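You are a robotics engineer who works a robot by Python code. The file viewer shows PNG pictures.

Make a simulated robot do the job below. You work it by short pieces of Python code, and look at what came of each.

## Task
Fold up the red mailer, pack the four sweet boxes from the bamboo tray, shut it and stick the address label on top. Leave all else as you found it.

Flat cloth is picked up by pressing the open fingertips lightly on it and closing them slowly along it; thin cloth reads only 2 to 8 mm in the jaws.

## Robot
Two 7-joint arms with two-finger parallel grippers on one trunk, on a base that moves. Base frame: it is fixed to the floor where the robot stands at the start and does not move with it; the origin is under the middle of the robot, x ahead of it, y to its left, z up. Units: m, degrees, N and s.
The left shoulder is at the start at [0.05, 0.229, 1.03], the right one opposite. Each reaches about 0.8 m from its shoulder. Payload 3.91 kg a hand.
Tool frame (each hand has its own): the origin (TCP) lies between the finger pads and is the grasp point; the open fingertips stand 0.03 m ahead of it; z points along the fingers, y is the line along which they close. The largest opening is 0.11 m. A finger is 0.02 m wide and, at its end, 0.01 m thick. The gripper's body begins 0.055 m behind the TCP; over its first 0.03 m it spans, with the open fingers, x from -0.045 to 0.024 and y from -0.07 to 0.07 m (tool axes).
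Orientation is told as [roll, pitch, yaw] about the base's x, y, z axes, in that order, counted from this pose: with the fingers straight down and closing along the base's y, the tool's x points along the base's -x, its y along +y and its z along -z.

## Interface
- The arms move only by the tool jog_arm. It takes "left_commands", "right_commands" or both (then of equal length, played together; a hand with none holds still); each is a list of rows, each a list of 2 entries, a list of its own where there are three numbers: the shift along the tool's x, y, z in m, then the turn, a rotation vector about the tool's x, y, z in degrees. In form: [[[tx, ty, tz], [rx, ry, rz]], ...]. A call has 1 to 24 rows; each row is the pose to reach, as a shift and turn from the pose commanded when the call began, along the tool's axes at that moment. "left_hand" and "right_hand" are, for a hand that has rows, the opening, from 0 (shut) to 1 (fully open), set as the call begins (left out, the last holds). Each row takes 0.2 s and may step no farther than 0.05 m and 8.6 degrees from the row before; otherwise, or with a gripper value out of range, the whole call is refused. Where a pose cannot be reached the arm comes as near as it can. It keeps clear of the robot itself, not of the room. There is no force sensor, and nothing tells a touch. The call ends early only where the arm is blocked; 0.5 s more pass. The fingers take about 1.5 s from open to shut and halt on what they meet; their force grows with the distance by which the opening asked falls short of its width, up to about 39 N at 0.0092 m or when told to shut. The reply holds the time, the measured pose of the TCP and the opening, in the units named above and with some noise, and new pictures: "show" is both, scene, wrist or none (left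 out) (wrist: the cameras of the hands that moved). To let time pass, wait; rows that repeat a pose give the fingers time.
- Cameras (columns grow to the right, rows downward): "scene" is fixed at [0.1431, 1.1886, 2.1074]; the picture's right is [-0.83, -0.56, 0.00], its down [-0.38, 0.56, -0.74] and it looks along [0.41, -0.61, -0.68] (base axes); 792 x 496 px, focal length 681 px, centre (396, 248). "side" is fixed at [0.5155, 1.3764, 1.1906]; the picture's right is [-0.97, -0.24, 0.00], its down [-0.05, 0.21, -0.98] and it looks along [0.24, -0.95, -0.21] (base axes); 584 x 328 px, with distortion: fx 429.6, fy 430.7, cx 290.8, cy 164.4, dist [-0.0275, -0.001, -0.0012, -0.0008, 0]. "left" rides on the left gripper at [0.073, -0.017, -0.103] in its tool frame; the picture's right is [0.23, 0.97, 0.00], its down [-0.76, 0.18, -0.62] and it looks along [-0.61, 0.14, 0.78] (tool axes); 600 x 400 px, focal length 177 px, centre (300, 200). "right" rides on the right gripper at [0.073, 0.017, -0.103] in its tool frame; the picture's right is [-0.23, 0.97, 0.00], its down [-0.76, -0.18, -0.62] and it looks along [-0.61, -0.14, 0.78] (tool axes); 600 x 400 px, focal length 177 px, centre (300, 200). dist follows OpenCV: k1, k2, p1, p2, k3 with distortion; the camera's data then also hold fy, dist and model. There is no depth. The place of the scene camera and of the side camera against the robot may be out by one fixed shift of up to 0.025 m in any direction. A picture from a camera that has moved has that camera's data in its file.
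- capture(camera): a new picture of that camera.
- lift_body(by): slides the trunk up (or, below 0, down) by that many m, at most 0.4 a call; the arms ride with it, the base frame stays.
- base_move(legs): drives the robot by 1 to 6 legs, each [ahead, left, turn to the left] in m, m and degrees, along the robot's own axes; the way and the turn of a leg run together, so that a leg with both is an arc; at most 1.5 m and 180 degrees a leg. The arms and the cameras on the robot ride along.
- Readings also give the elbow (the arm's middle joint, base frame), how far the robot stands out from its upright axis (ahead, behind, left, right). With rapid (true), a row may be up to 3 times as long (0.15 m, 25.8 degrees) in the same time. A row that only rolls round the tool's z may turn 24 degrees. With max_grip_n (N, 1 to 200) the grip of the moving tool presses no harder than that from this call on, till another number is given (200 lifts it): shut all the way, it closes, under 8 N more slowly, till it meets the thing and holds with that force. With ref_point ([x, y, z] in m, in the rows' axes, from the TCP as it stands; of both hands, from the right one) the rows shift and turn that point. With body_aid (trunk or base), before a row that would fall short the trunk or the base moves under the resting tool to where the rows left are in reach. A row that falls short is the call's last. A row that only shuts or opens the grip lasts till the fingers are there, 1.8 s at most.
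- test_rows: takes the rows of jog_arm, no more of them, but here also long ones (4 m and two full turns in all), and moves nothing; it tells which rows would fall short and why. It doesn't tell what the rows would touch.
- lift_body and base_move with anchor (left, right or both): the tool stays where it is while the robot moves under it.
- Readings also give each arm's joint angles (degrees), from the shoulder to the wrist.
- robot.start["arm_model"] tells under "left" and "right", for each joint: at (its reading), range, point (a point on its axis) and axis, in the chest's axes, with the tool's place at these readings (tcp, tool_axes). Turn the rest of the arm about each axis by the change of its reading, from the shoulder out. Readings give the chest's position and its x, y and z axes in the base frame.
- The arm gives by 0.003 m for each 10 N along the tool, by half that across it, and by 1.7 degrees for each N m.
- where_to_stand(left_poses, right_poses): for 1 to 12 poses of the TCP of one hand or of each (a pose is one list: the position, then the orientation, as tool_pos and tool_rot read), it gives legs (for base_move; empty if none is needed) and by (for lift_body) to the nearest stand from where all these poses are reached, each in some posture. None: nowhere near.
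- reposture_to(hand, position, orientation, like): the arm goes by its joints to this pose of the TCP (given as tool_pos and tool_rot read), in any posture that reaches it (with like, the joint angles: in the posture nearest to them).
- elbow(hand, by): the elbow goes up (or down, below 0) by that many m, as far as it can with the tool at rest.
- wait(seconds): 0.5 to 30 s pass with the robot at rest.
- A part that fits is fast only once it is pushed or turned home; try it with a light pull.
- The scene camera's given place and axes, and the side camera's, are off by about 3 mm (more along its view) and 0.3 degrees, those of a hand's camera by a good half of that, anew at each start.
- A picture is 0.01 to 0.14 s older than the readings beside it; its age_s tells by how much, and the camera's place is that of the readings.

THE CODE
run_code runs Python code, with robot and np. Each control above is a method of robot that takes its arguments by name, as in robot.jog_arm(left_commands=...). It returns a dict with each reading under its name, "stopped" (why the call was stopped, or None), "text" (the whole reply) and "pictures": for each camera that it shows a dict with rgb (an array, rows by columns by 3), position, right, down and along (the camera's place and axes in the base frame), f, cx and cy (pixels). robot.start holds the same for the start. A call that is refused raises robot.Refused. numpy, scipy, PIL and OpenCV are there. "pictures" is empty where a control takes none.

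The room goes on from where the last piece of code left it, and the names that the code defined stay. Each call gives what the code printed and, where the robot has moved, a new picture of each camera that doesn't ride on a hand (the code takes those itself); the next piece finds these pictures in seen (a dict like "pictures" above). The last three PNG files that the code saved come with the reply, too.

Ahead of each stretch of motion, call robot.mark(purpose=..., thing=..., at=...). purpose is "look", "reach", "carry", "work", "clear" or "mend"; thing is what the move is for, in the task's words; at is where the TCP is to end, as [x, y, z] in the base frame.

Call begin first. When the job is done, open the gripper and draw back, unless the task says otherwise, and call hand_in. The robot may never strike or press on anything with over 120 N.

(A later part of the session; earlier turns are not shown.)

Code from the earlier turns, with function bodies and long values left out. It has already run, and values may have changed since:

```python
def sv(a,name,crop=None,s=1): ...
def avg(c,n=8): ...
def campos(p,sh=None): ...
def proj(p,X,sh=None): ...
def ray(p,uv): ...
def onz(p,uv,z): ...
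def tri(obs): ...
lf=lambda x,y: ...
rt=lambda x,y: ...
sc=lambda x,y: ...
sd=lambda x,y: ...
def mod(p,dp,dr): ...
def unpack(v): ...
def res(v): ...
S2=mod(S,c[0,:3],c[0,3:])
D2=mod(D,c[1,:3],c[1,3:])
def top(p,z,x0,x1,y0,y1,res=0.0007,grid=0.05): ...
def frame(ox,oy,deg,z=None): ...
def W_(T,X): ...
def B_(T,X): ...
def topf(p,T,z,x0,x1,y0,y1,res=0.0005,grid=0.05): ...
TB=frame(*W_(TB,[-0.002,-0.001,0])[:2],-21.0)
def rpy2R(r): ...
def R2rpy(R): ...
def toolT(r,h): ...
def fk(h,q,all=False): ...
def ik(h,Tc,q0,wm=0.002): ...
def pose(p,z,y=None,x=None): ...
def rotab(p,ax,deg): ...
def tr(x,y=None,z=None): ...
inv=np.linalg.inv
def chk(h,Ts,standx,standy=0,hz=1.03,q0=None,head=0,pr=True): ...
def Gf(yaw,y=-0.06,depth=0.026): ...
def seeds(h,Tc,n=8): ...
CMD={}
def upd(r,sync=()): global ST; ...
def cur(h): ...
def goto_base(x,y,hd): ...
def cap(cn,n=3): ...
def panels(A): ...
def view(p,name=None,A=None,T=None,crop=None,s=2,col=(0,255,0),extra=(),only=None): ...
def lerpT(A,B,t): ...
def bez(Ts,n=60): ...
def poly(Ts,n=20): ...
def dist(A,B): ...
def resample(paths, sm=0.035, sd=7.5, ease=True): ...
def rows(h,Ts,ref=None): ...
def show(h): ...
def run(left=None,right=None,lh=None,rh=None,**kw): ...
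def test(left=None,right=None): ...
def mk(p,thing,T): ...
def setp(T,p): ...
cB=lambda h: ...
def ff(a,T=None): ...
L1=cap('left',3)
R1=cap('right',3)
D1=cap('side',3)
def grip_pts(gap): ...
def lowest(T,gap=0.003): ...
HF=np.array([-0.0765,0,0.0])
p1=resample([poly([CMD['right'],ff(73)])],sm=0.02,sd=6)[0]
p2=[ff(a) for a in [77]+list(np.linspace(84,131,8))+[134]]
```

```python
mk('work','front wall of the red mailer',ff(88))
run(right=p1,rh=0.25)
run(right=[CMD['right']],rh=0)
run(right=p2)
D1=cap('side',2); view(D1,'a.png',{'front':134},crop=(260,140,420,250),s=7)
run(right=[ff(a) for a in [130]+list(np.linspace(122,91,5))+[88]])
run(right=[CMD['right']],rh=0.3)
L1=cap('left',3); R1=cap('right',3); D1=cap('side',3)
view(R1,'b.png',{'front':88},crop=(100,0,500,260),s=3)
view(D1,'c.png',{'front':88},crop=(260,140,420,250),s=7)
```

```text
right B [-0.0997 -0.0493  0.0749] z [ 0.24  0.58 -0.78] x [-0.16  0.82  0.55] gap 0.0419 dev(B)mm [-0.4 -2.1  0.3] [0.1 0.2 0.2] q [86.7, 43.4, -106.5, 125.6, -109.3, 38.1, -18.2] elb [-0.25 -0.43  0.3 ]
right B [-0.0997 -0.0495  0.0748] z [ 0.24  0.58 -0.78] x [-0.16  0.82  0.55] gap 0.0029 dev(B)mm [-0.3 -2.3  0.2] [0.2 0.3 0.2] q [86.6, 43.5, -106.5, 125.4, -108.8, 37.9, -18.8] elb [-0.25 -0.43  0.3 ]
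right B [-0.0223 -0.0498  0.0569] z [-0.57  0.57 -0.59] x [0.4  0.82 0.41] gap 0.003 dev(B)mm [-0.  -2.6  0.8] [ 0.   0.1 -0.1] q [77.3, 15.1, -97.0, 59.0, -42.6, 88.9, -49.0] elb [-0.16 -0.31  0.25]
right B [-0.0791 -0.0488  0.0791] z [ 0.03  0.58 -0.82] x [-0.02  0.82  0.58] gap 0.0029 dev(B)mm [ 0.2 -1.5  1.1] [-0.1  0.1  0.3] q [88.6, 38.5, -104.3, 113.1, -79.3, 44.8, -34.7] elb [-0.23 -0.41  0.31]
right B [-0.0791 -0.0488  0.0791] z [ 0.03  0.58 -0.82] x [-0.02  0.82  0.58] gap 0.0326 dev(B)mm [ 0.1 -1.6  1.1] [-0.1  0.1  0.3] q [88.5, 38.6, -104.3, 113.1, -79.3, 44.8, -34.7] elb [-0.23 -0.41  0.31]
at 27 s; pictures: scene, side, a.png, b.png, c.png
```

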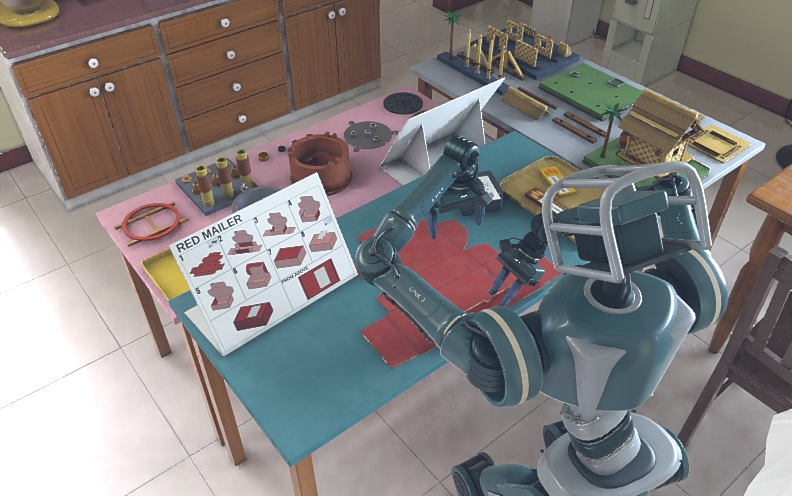

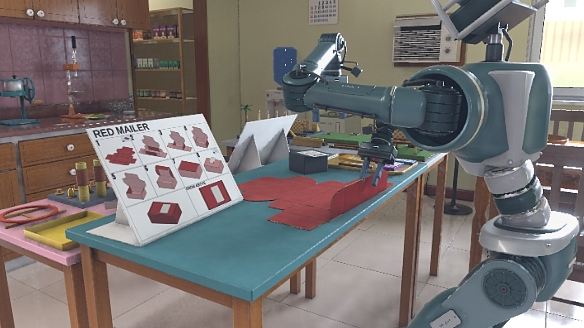

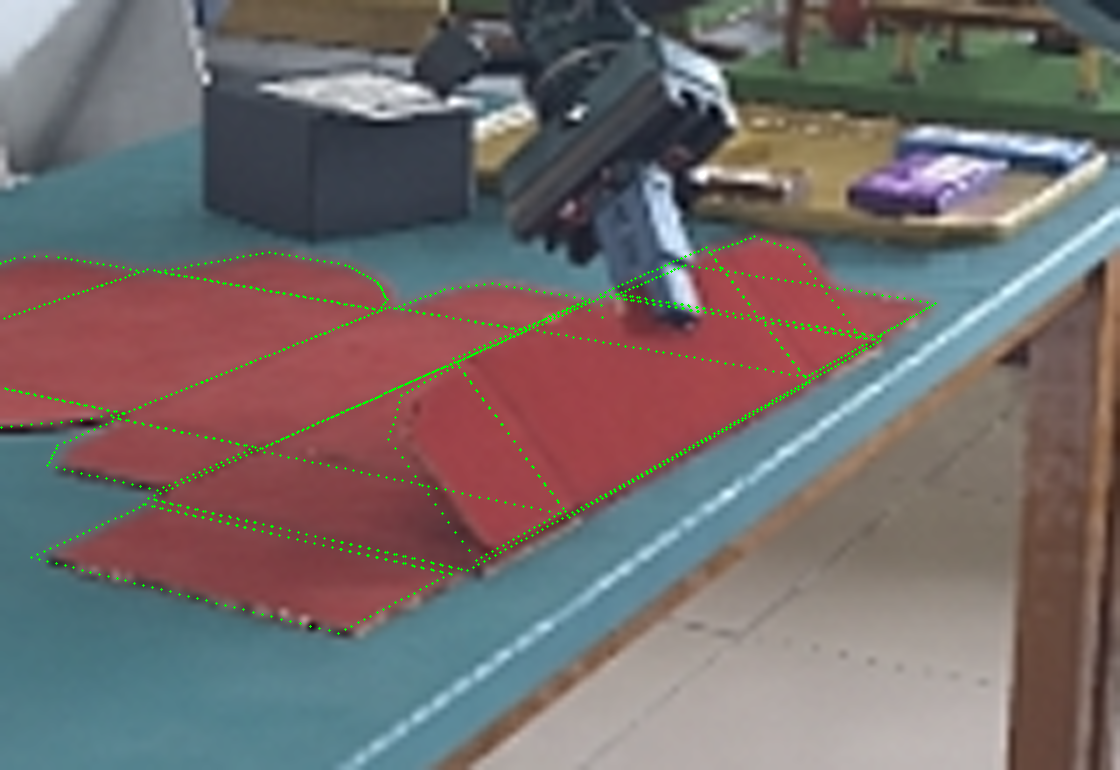

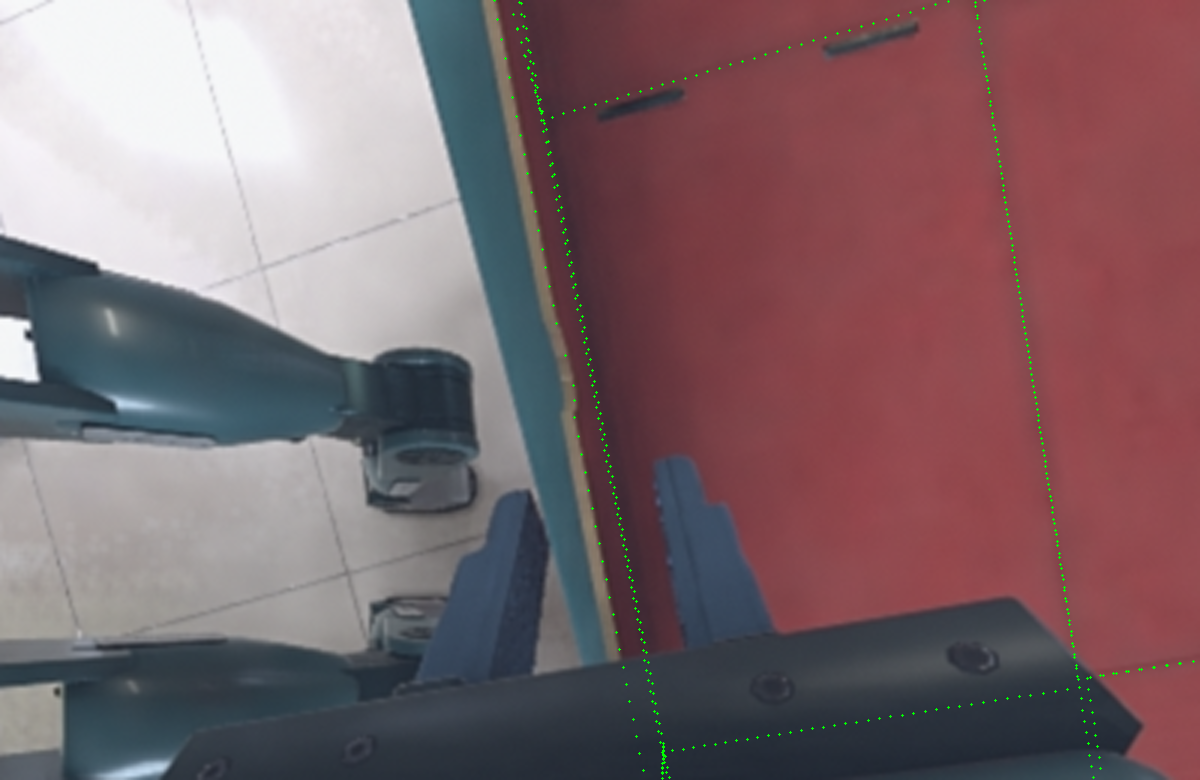

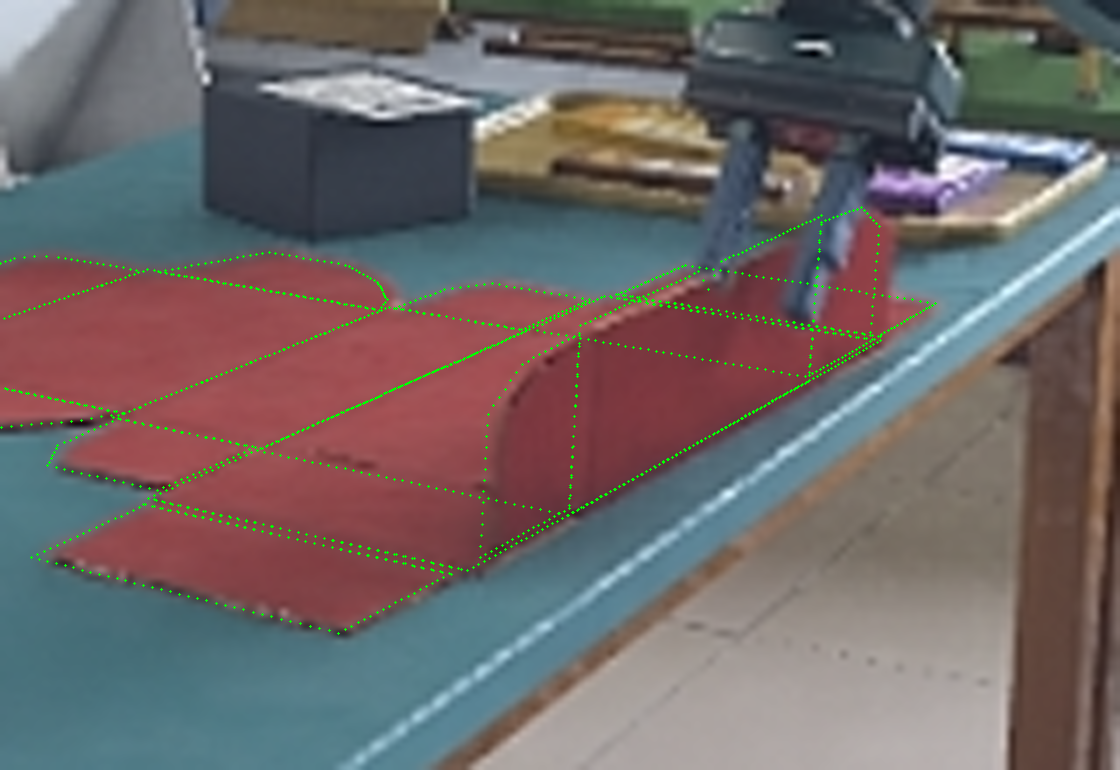

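```python
def Tbox(rho,dx=-0.03,dz=0.0): return TB@tr(dx,0,dz)@rotab([0,-0.19,0],[1,0,0],rho)
def GLb(psi,r=0.062,y=0.172,s=1):
    p=np.radians(psi); return pose([0.076+r,s*y,0],[-np.sin(p),-s*np.cos(p),0],x=[1,0,0])
HB=np.array([0.0765,0,0.0])
def fb(a): return rotab(HB,[0,-1,0],a)
GL=GLb(15)
for a,rho in((0,12),(20,11.5),(40,10),(60,6),(75,3),(88,0)):
    print(a,rho,lowest(inv(TB)@Tbox(rho)@fb(a)@GL),lowest(inv(TB)@ff(87,Tbox(rho))))
preL=Tbox(12)@GL@tr(0,0,-0.075)
w1=TB@pose([0.04,0.17,0.27],[0,-0.6,-0.8],x=[-0.15,-1,0])
w2=preL@tr(0,0,-0.03); w2=tr(0,0,0.06)@w2
pl=bez([CMD['left'],w1,w2,preL],80)
pr=[ff(87,Tbox(12*t,-0.03*t,0.002*t)) for t in np.clip(np.linspace(0,1.6,81),0,1)]
pr[0]=CMD['right']
lrows,rrows=resample([pl,pr],sd=8)
print(len(lrows))
for T in lrows:
    Q=B_(TB,W_(T,grip_pts(0.045))); print(np.round(B_(TB,T[:3,3]),3),np.round(B_(TB,W_(T,[0,0,-.19])),3),'board gap %.3f'%min([0.225+0.5*q[2]-q[0] for q in Q if q[1]>0.17]+[1]),'low %.3f'%Q[:,2].min())
r=test(left=lrows[::2]+[Tbox(12)@GL]+[Tbox(rho)@fb(a)@GL for a,rho in((20,11.5),(40,10),(60,6),(75,3),(88,0))])
r=test(right=rrows)
```

```text
0 12 [0.145 0.223 0.023] [-0.119 -0.053  0.076]
20 11.5 [0.098 0.238 0.038] [-0.119 -0.052  0.075]
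40 10 [0.112 0.235 0.047] [-0.119 -0.05   0.071]
60 6 [0.117 0.235 0.041] [-0.119 -0.046  0.061]
75 3 [0.116 0.235 0.037] [-0.119 -0.043  0.053]
88 0 [0.111 0.237 0.03 ] [-0.119 -0.04   0.046]
25
[0.022 0.044 0.28 ] [0.026 0.048 0.469] board gap 1.000 low 0.249
[0.024 0.055 0.278] [0.036 0.067 0.468] board gap 1.000 low 0.246
[0.026 0.065 0.277] [0.046 0.085 0.464] board gap 1.000 low 0.243
[0.029 0.076 0.274] [0.055 0.104 0.46 ] board gap 1.000 low 0.239
[0.032 0.087 0.272] [0.065 0.123 0.455] board gap 0.320 low 0.236
[0.035 0.097 0.268] [0.075 0.141 0.449] board gap 0.321 low 0.233
[0.038 0.107 0.265] [0.085 0.16  0.441] board gap 0.304 low 0.230
[0.042 0.117 0.261] [0.095 0.178 0.433] board gap 0.287 low 0.227
[0.046 0.127 0.256] [0.104 0.197 0.423] board gap 0.272 low 0.224
[0.051 0.137 0.251] [0.113 0.215 0.413] board gap 0.227 low 0.217
[0.055 0.147 0.246] [0.122 0.233 0.401] board gap 0.209 low 0.210
[0.06  0.156 0.24 ] [0.131 0.251 0.388] board gap 0.200 low 0.203
[0.065 0.166 0.233] [0.139 0.269 0.374] board gap 0.192 low 0.195
[0.07  0.175 0.226] [0.146 0.287 0.36 ] board gap 0.185 low 0.186
[0.076 0.183 0.219] [0.153 0.304 0.344] board gap 0.178 low 0.178
[0.081 0.192 0.211] [0.159 0.32  0.327] board gap 0.168 low 0.169
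[0.087 0.2   0.202] [0.165 0.336 0.31 ] board gap 0.155 low 0.159
[0.092 0.208 0.193] [0.169 0.352 0.291] board gap 0.142 low 0.150
[0.098 0.215 0.183] [0.173 0.366 0.272] board gap 0.118 low 0.140
[0.104 0.222 0.173] [0.176 0.38  0.252] board gap 0.096 low 0.127
[0.11  0.229 0.161] [0.178 0.392 0.23 ] board gap 0.075 low 0.112
[0.116 0.234 0.147] [0.179 0.404 0.207] board gap 0.056 low 0.098
[0.122 0.239 0.131] [0.179 0.413 0.181] board gap 0.038 low 0.081
[0.127 0.239 0.107] [0.178 0.418 0.147] board gap 0.019 low 0.056
[0.127 0.235 0.09 ] [0.177 0.414 0.128] board gap 0.010 low 0.038
every row is in reach
every row is in reach
at 27 s; pictures: scene, side
```

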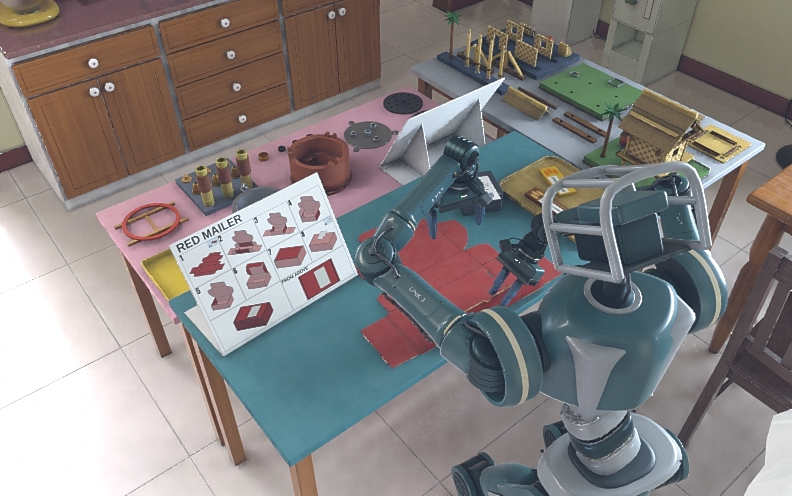

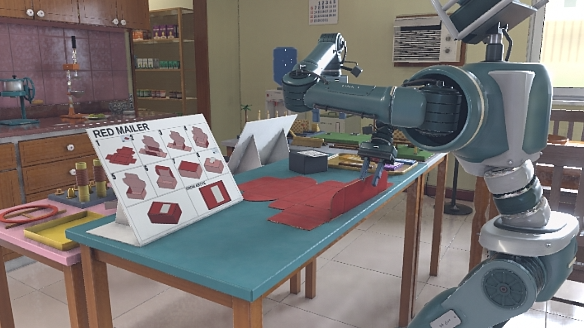

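```python
BC=[]
for a,b in(((170,245),(27,115)),((316.5,172.5),(490,55)),((358,275),(652,400)),((223.5,356),(240,586))):
    X_,e=tri([(S2,np.array(a)),(D2,np.array([80+b[0]/4,100+b[1]/4]))]); BC.append(B_(TB,X_)); print(np.round(BC[-1],3),e)
BC=np.array(BC); TB0=TB.copy()
nb=np.linalg.svd(BC-BC.mean(0))[2][2]; nb*=-np.sign(nb[0]); print(nb)
def boardgap(T,gap=0.045):
    Q=B_(TB0,W_(T,grip_pts(gap))); Q=Q[Q[:,1]>0.16]
    return ((Q-BC.mean(0))@nb).min() if len(Q) else 1
for psi in(5,10,15):
    GL=GLb(psi); print(psi,boardgap(Tbox(11,-0.035)@GL@tr(0,0,-0.07)),boardgap(Tbox(11,-0.035)@GL))
```

```text
[0.332 0.616 0.264] [array([0.2, 0. ]), array([-0.5, -0.2])]
[0.383 0.203 0.264] [array([0.4, 0.1]), array([-0.8, -0.4])]
[0.236 0.183 0.001] [array([-0.1, -0.1]), array([0.2, 0. ])]
[0.185 0.6   0.003] [array([ 0., -0.]), array([-0., -0.])]
[-0.86367799 -0.10785531  0.49236933]
5 0.03313619992829066 0.03923700260049301
10 0.01903161723847498 0.030352027364561638
15 0.005790346121383885 0.02224420854484459
at 27 s; pictures: none, as the robot has not moved
```

```python
GL=GLb(7); DX=-0.035
preL=Tbox(11.5,DX)@GL@tr(0,0,-0.07)
w2=tr(0,0,0.05)@preL@tr(0,0,-0.025)
pl=bez([CMD['left'],w1,w2,preL],80)
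pr=[ff(87,Tbox(11.5*t,DX*t,0.001*t)) for t in np.clip(np.linspace(0,1.7,81),0,1)]
pr[0]=CMD['right']
lrows,rrows=resample([pl,pr],sd=8)
mk('work','red mailer, tipped up to get under its back wall',rrows[-1])
run(right=[CMD['right']],rh=0)
n=len(lrows)-5
run(left=lrows[:n],right=rrows[:n],lh=0.45)
TBx=Tbox(11.5,DX,0.001)
L1=cap('left',3); R1=cap('right',3); D1=cap('side',3)
view(L1,'a.png',{'front':87},TBx,s=2)
view(R1,'b.png',{'front':87},TBx,s=2)
view(D1,'c.png',{'front':87},TBx,crop=(220,110,420,250),s=6)
```

```text
right B [-0.0791 -0.0488  0.0792] z [ 0.03  0.58 -0.82] x [-0.02  0.82  0.58] gap 0.0028 dev(B)mm [ 0.2 -1.5  1.2] [-0.1  0.1  0.3] q [88.6, 38.6, -104.3, 113.1, -79.3, 44.8, -34.7] elb [-0.23 -0.41  0.31]
left B [0.0886 0.2192 0.1657] z [-0.28 -0.87 -0.4 ] x [ 0.81 -0.44  0.4 ] gap 0.0498 dev(B)mm [-2.2  0.4  0.4] [-0.1  0.1 -0.3] q [69.5, 57.6, -73.2, 69.5, -32.9, 85.3, -28.5] elb [-0.14  0.47  0.27]
right B [-0.116  -0.0668  0.1046] z [ 0.04  0.72 -0.69] x [-0.03  0.69  0.72] gap 0.0028 dev(B)mm [-0.5 -1.2 -1.2] [ 0.2 -0.1  0.3] q [83.1, 50.8, -100.2, 121.6, -72.8, 39.3, -45.0] elb [-0.28 -0.45  0.3 ]
at 33 s; pictures: scene, side, a.png, b.png, c.png
```

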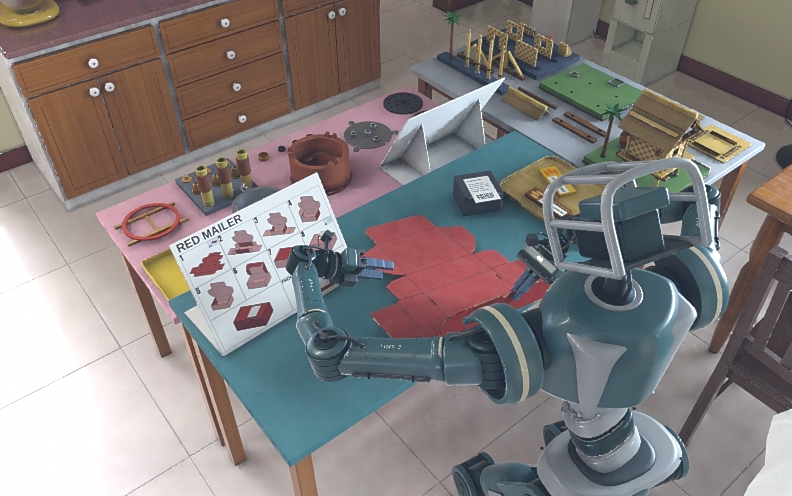

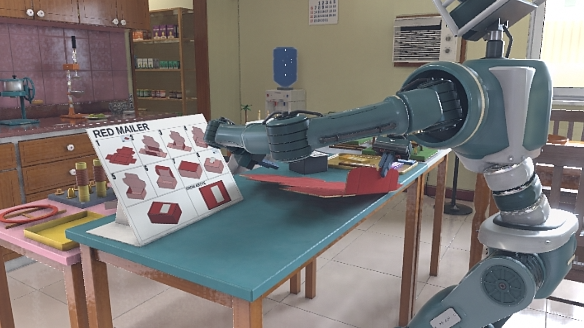

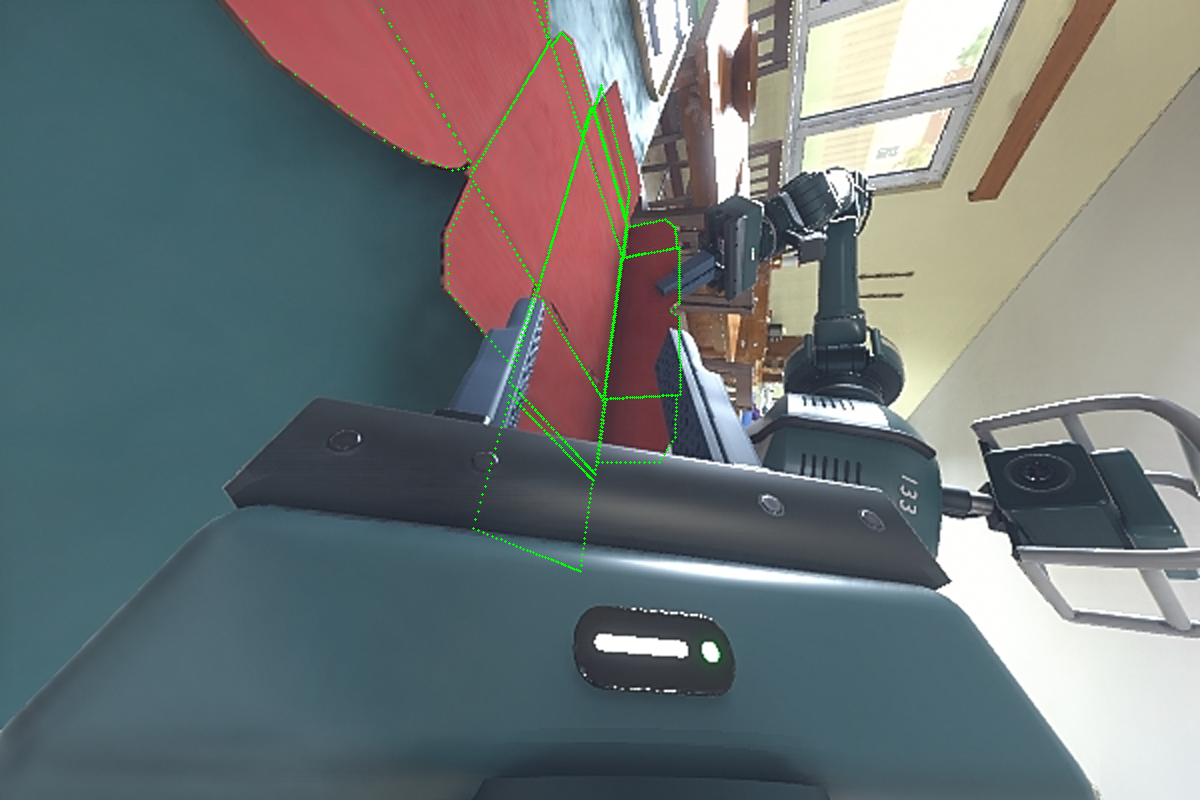

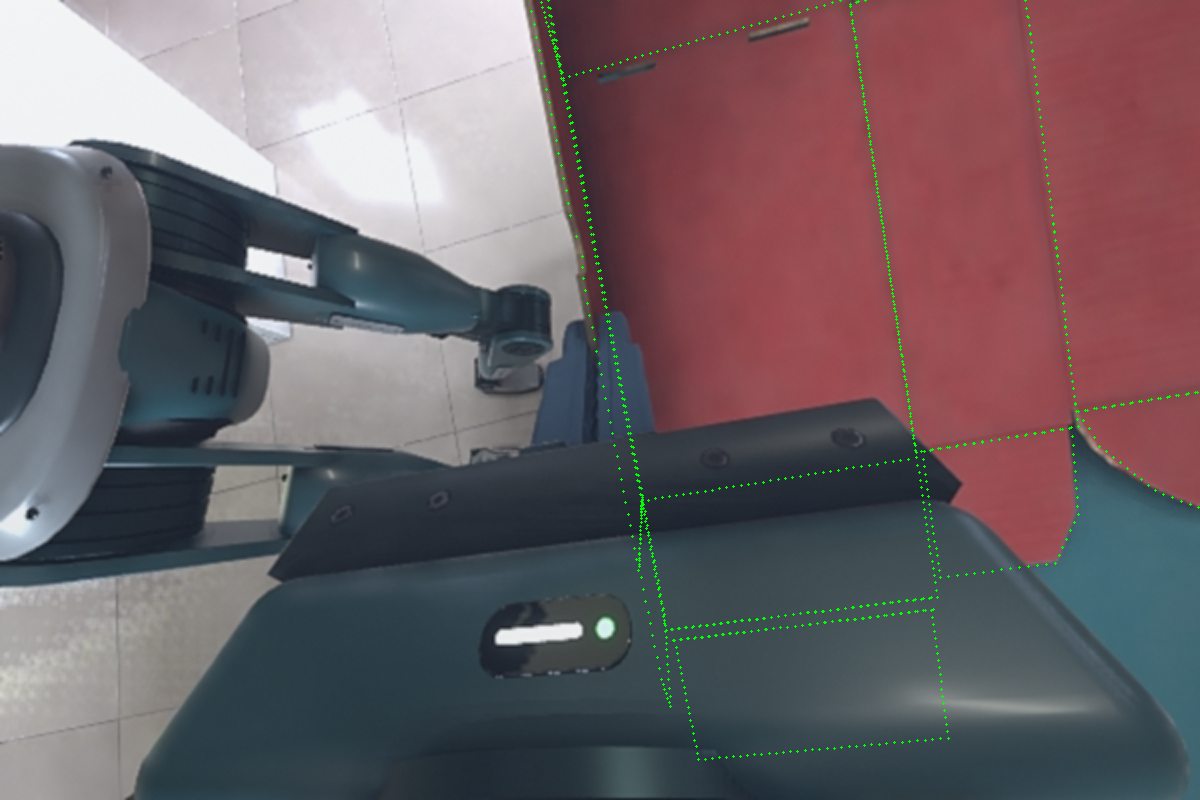

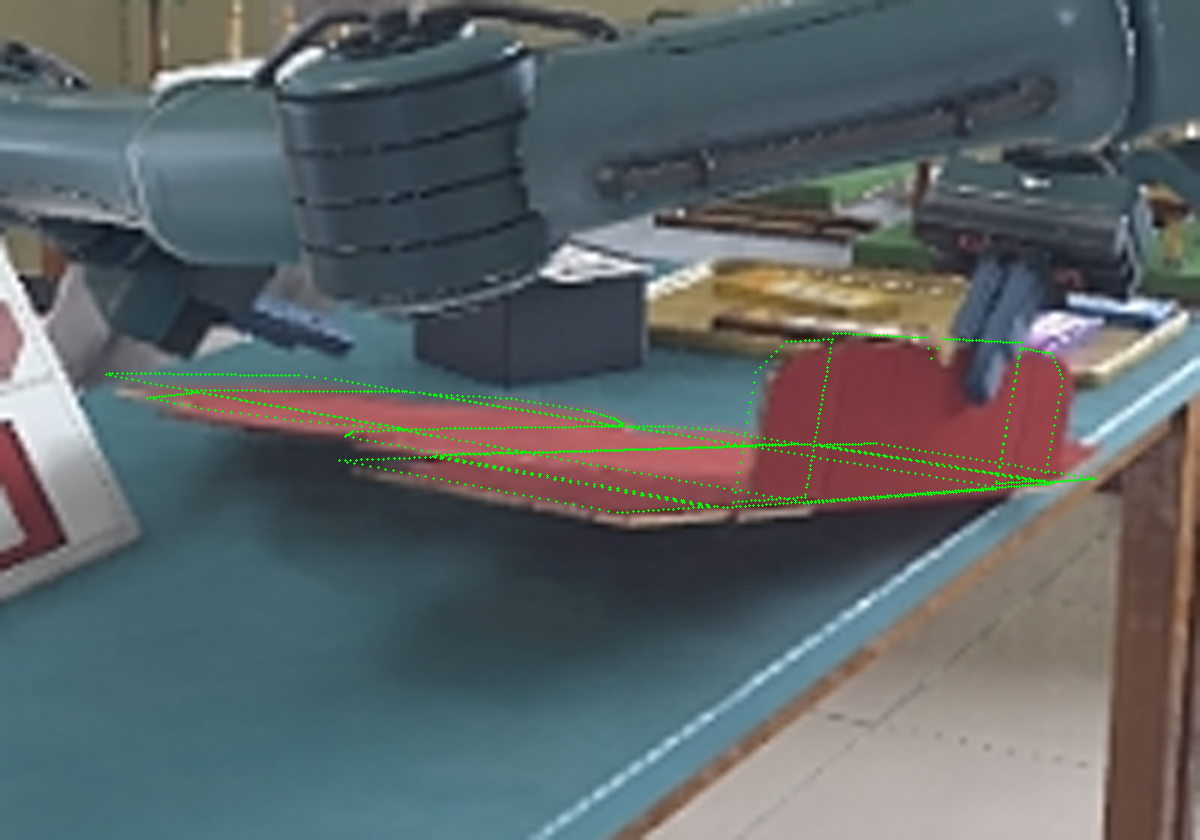

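```python
Tg=tr(0,0,-0.002)@TBx@GL
mk('reach','back wall of the red mailer',Tg)
ins=resample([poly([preL,Tg])],sm=0.025)[0]
run(left=lrows[n:]+ins,lh=0.4)
L1=cap('left',3); R1=cap('right',3); D1=cap('side',3)
view(L1,'a.png',{'front':87},TBx,crop=(150,50,450,250),s=4)
view(R1,'b.png',{'front':87},TBx,s=2)
```

```text
left B [0.0993 0.1656 0.0727] z [-0.12 -0.97 -0.2 ] x [ 0.99 -0.12 -0.02] gap 0.0435 dev(B)mm [-3.7  0.9  1.6] [-0.   0.1  0.3] q [55.7, 50.6, -73.8, 65.0, -20.7, 70.1, -14.9] elb [-0.14  0.45  0.21]
at 36 s; pictures: scene, side, a.png, b.png
```

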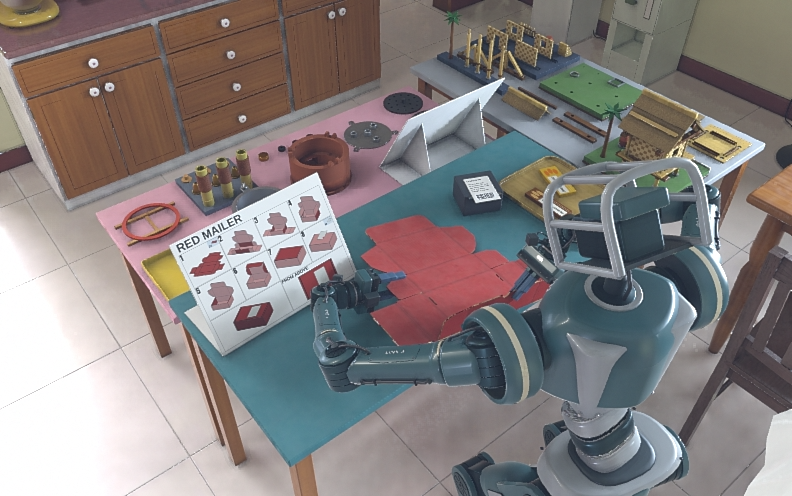

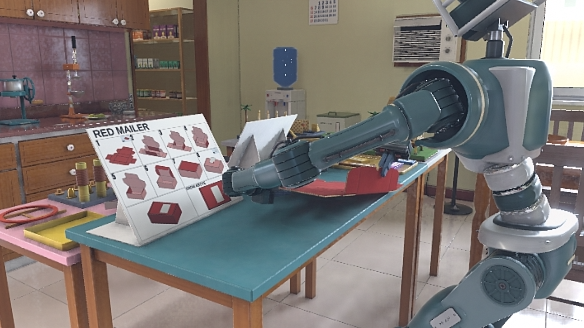

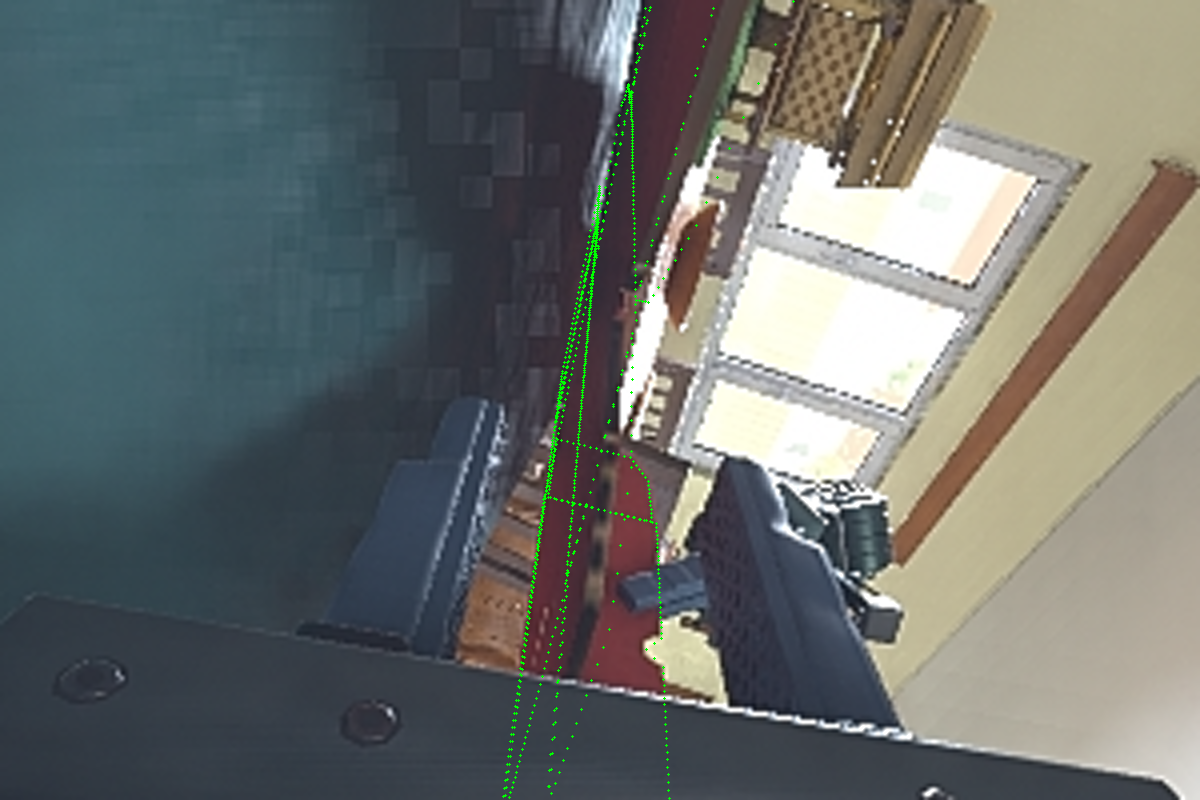

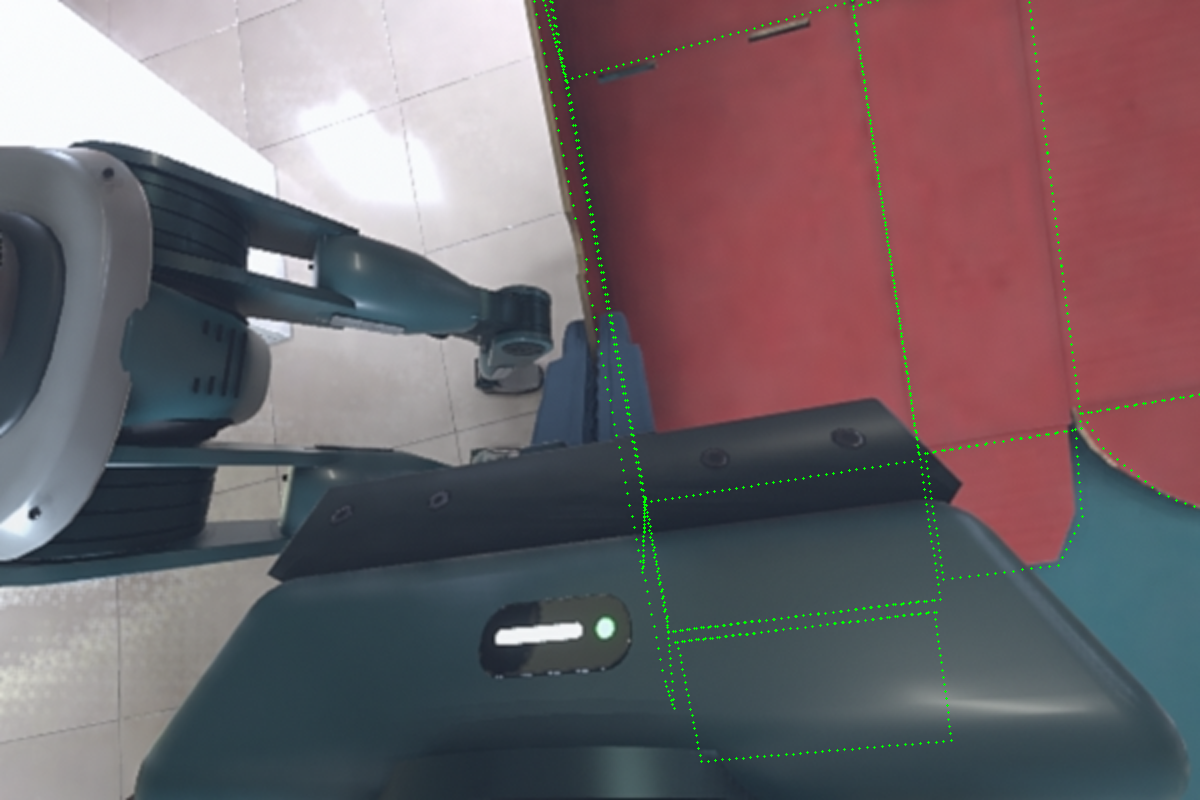

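```python
def fixcmd(h,mm): CMD[h]=tr(TB[:3,:3]@np.array(mm)/1000)@CMD[h]
fixcmd('left',[-3.2,0.7,1.2]); fixcmd('right',[0,-1.6,0])
G=inv(rotab(HF,[0,1,0],87))@inv(TBx)@CMD['right']
run(left=[tr(0,0,-0.002)@CMD['left']],lh=0.12)
run(left=[CMD['left']],lh=0,max_grip_n=30)
HB=np.array([0.0755,0,-0.001])
GLr=inv(TBx)@CMD['left']
ang=np.r_[3,np.linspace(9,87,13),90]
rho=np.interp(ang,[0,25,90],[11.5,10,0])
Tb=[Tbox(p,DX,0.001*p/11.5) for p in rho]
ls=[T@fb(a)@tr(0,0,0.002*a/90)@GLr for T,a in zip(Tb,ang)]
ls=[tr(0,0,0.001*a/90)@T@fb(a)@GLr for T,a in zip(Tb,ang)]
rs=[ff(87,T) for T in Tb]
print([lowest(inv(TB)@T)[2] for T in ls]); print(np.round(B_(TB,ls[-1][:3,3]),4),np.round(GLr[:3,3],4))
mk('work','back wall of the red mailer',ls[-1])
run(left=ls,right=rs)
TB=TB@tr(DX,0,0)
L1=cap('left',3); R1=cap('right',3); D1=cap('side',3)
AA={'front':87,'back':90}
view(L1,'a.png',AA,s=2)
view(R1,'b.png',AA,s=2)
view(D1,'c.png',AA,crop=(220,90,420,250),s=6)
```

```text
left B [0.1014 0.1644 0.07  ] z [-0.12 -0.97 -0.2 ] x [ 0.99 -0.12 -0.02] gap 0.013 dev(B)mm [ 1.6 -1.1 -0.3] [-0.   0.1  0.3] q [55.6, 50.1, -73.8, 64.4, -20.7, 70.2, -15.1] elb [-0.14  0.45  0.21]
left B [0.1016 0.1626 0.0685] z [-0.12 -0.97 -0.19] x [ 0.99 -0.12 -0.02] gap 0.0026 dev(B)mm [ 1.8 -2.8 -1.8] [-0.2 -0.   0.1] q [55.6, 49.9, -73.8, 64.2, -20.7, 70.3, -15.0] elb [-0.14  0.44  0.21]
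[np.float64(0.02), np.float64(0.021), np.float64(0.022), np.float64(0.023), np.float64(0.023), np.float64(0.022), np.float64(0.021), np.float64(0.02), np.float64(0.02), np.float64(0.02), np.float64(0.02), np.float64(0.021), np.float64(0.021), np.float64(0.021), np.float64(0.021)]
[0.0424 0.1721 0.0593] [ 0.1348  0.1721 -0.0029]
left B [0.0429 0.17   0.0592] z [ 0.   -0.99 -0.12] x [ 0.   -0.12  0.99] gap 0.0026 dev(B)mm [ 0.5 -2.2 -0.1] [ 0.2  0.1 -0.3] q [32.2, 58.0, -53.3, 84.0, -23.3, 58.1, -106.2] elb [-0.21  0.49  0.18]
right B [-0.1162 -0.0482  0.0782] z [ 0.05  0.58 -0.81] x [-0.03  0.81  0.58] gap 0.0028 dev(B)mm [-0.6  0.5 -0. ] [-0.2  0.6  0.2] q [87.2, 42.1, -105.8, 121.3, -87.8, 42.1, -27.7] elb [-0.24 -0.43  0.31]
at 40 s; pictures: scene, side, a.png, b.png, c.png
```

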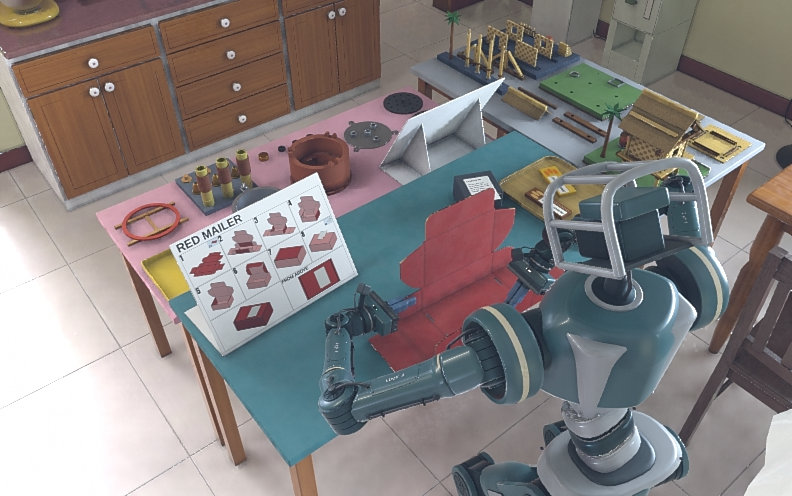

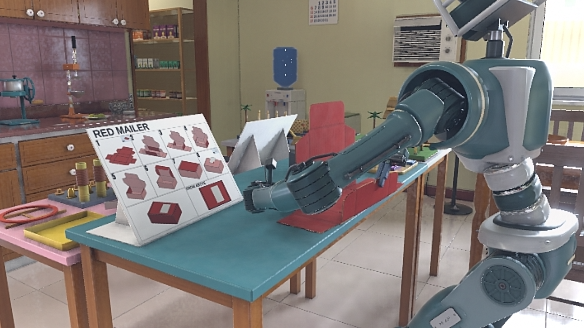

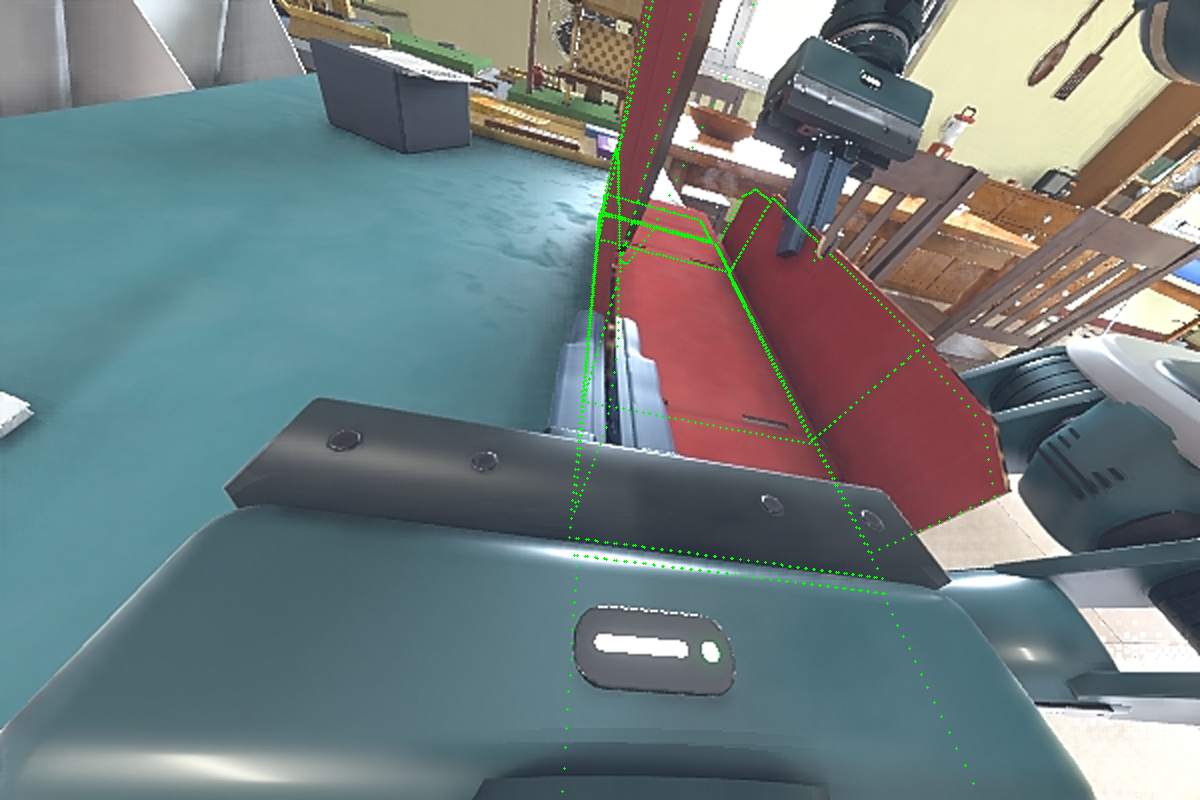

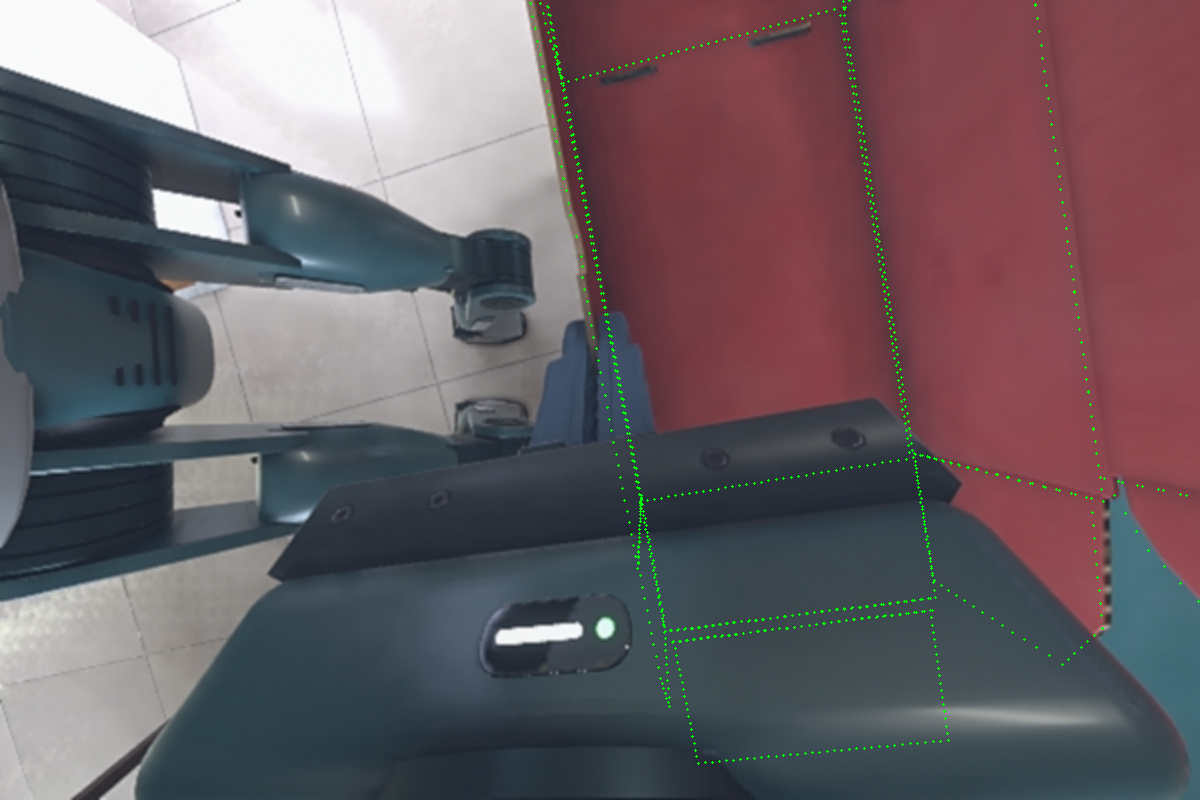

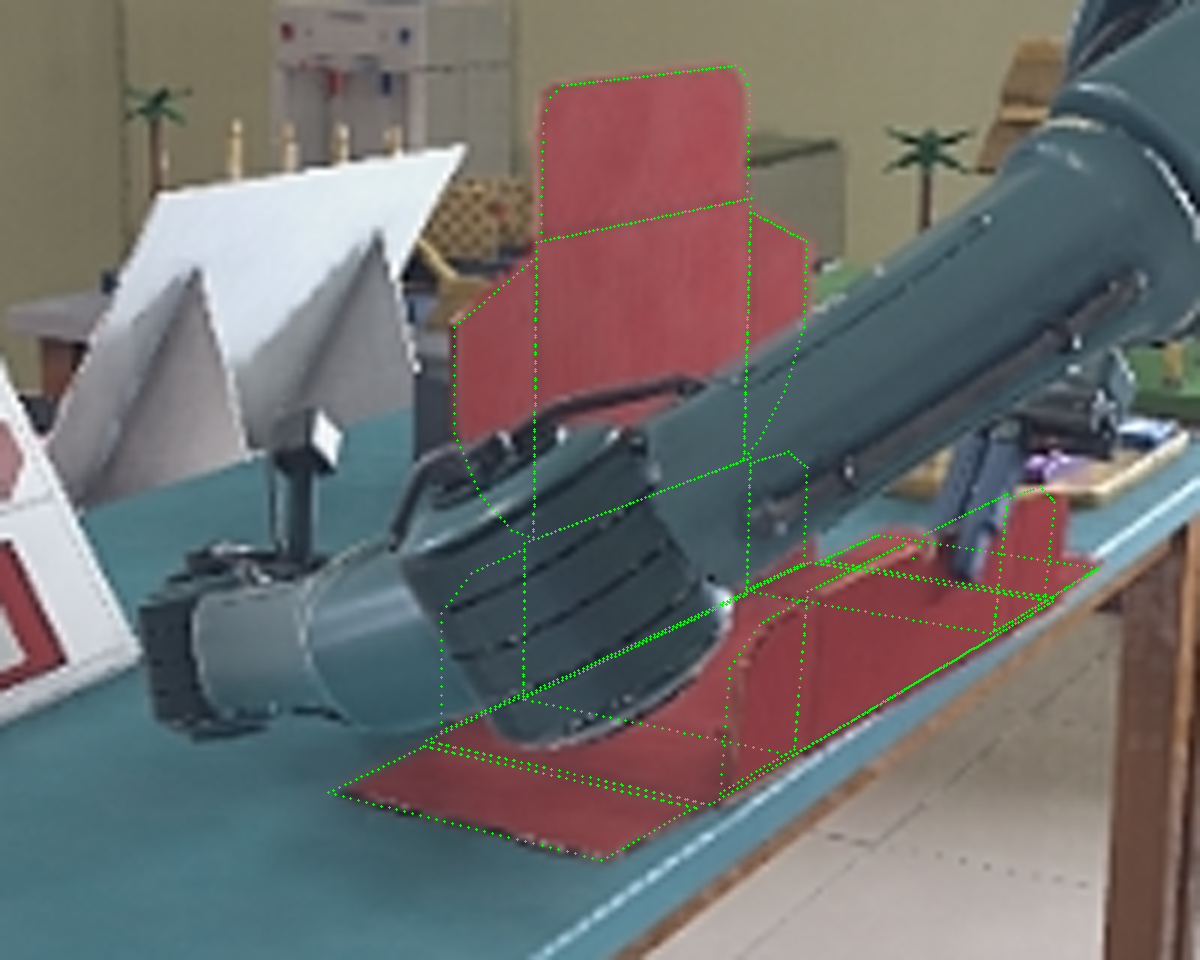

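```python
HB=np.array([0.0765,0,0.0005])
GRb=tr(0,0,-0.0005)@GLb(40,0.0745,0.179,-1); GLb2=tr(0,0,-0.0005)@GLb(40,0.0745,0.179,1)
TRg=TB@fb(90)@GRb; TLg=TB@fb(90)@GLb2
print(np.round(inv(TB)@TRg,3)); print(lowest(fb(136)@GRb),lowest(fb(136)@GLb2))
a0=CMD['right']; pre=TRg@tr(0,0,-0.05)
pr=bez([a0,a0@tr(0,0,-0.075),tr(0,0,0.01)@a0@tr(0,0,-0.08),TRg@tr(0,0,-0.12),TRg@tr(0,0,-0.10),TRg],80)
rr=resample([pr],sm=0.03)[0]
for T in rr: print(np.round(B_(TB,W_(T,[0,0,.03])),3),np.round(B_(TB,W_(T,[.073,.017,-.103])),3))
ov=[fb(a) for a in (100,112,124,136)]
r=test(right=rr+[TB@E@GRb for E in ov]); r=test(left=[TLg]+[TB@E@GLb2 for E in ov])
```

```text
[[ 0.     1.    -0.     0.078]
 [ 0.643  0.     0.766 -0.179]
 [ 0.766 -0.    -0.643  0.075]
 [ 0.     0.     0.     1.   ]]
[-0.02  -0.25   0.008] [-0.02   0.25   0.008]
[-0.08  -0.04   0.065] [-0.071 -0.056  0.217]
[-0.078 -0.057  0.087] [-0.069 -0.074  0.238]
[-0.068 -0.078  0.103] [-0.059 -0.098  0.254]
[-0.053 -0.099  0.112] [-0.043 -0.123  0.263]
[-0.036 -0.12   0.118] [-0.025 -0.148  0.267]
[-0.017 -0.14   0.121] [-0.005 -0.173  0.269]
[ 0.002 -0.16   0.122] [ 0.015 -0.197  0.269]
[ 0.022 -0.178  0.121] [ 0.037 -0.22   0.267]
[ 0.044 -0.195  0.116] [ 0.059 -0.242  0.261]
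[ 0.066 -0.202  0.104] [ 0.083 -0.255  0.246]
[ 0.076 -0.188  0.083] [ 0.093 -0.242  0.225]
[ 0.077 -0.167  0.064] [ 0.094 -0.222  0.206]
[ 0.078 -0.156  0.055] [ 0.095 -0.211  0.197]
every row is in reach
every row is in reach
at 40 s; pictures: scene, side
```

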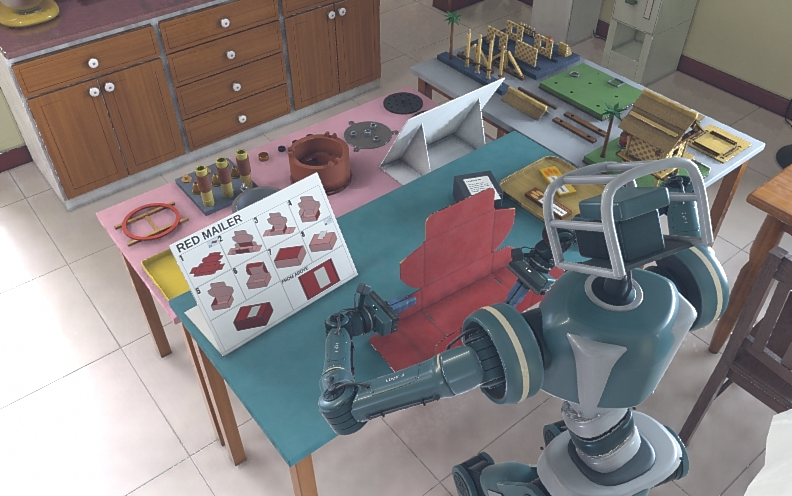

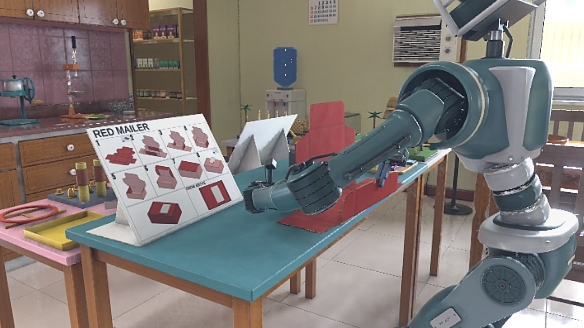

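```python
mk('reach','back wall of the red mailer',TRg)
run(right=[a0]+rr,rh=0.33)
R1=cap('right',3)
view(R1,'b.png',AA,s=2)
view(R1,'c.png',None,crop=(200,60,420,240),s=5)
```

```text
right B [ 0.0784 -0.1775  0.0737] z [-0.01  0.76 -0.64] x [0.01 0.64 0.76] gap 0.0366 dev(B)mm [ 0.9  1.5 -0.8] [ 0.4 -0.1  0.5] q [76.2, 39.0, -91.1, 70.4, -45.4, 65.5, -85.5] elb [-0.2  -0.41  0.27]
at 44 s; pictures: scene, side, b.png, c.png
```

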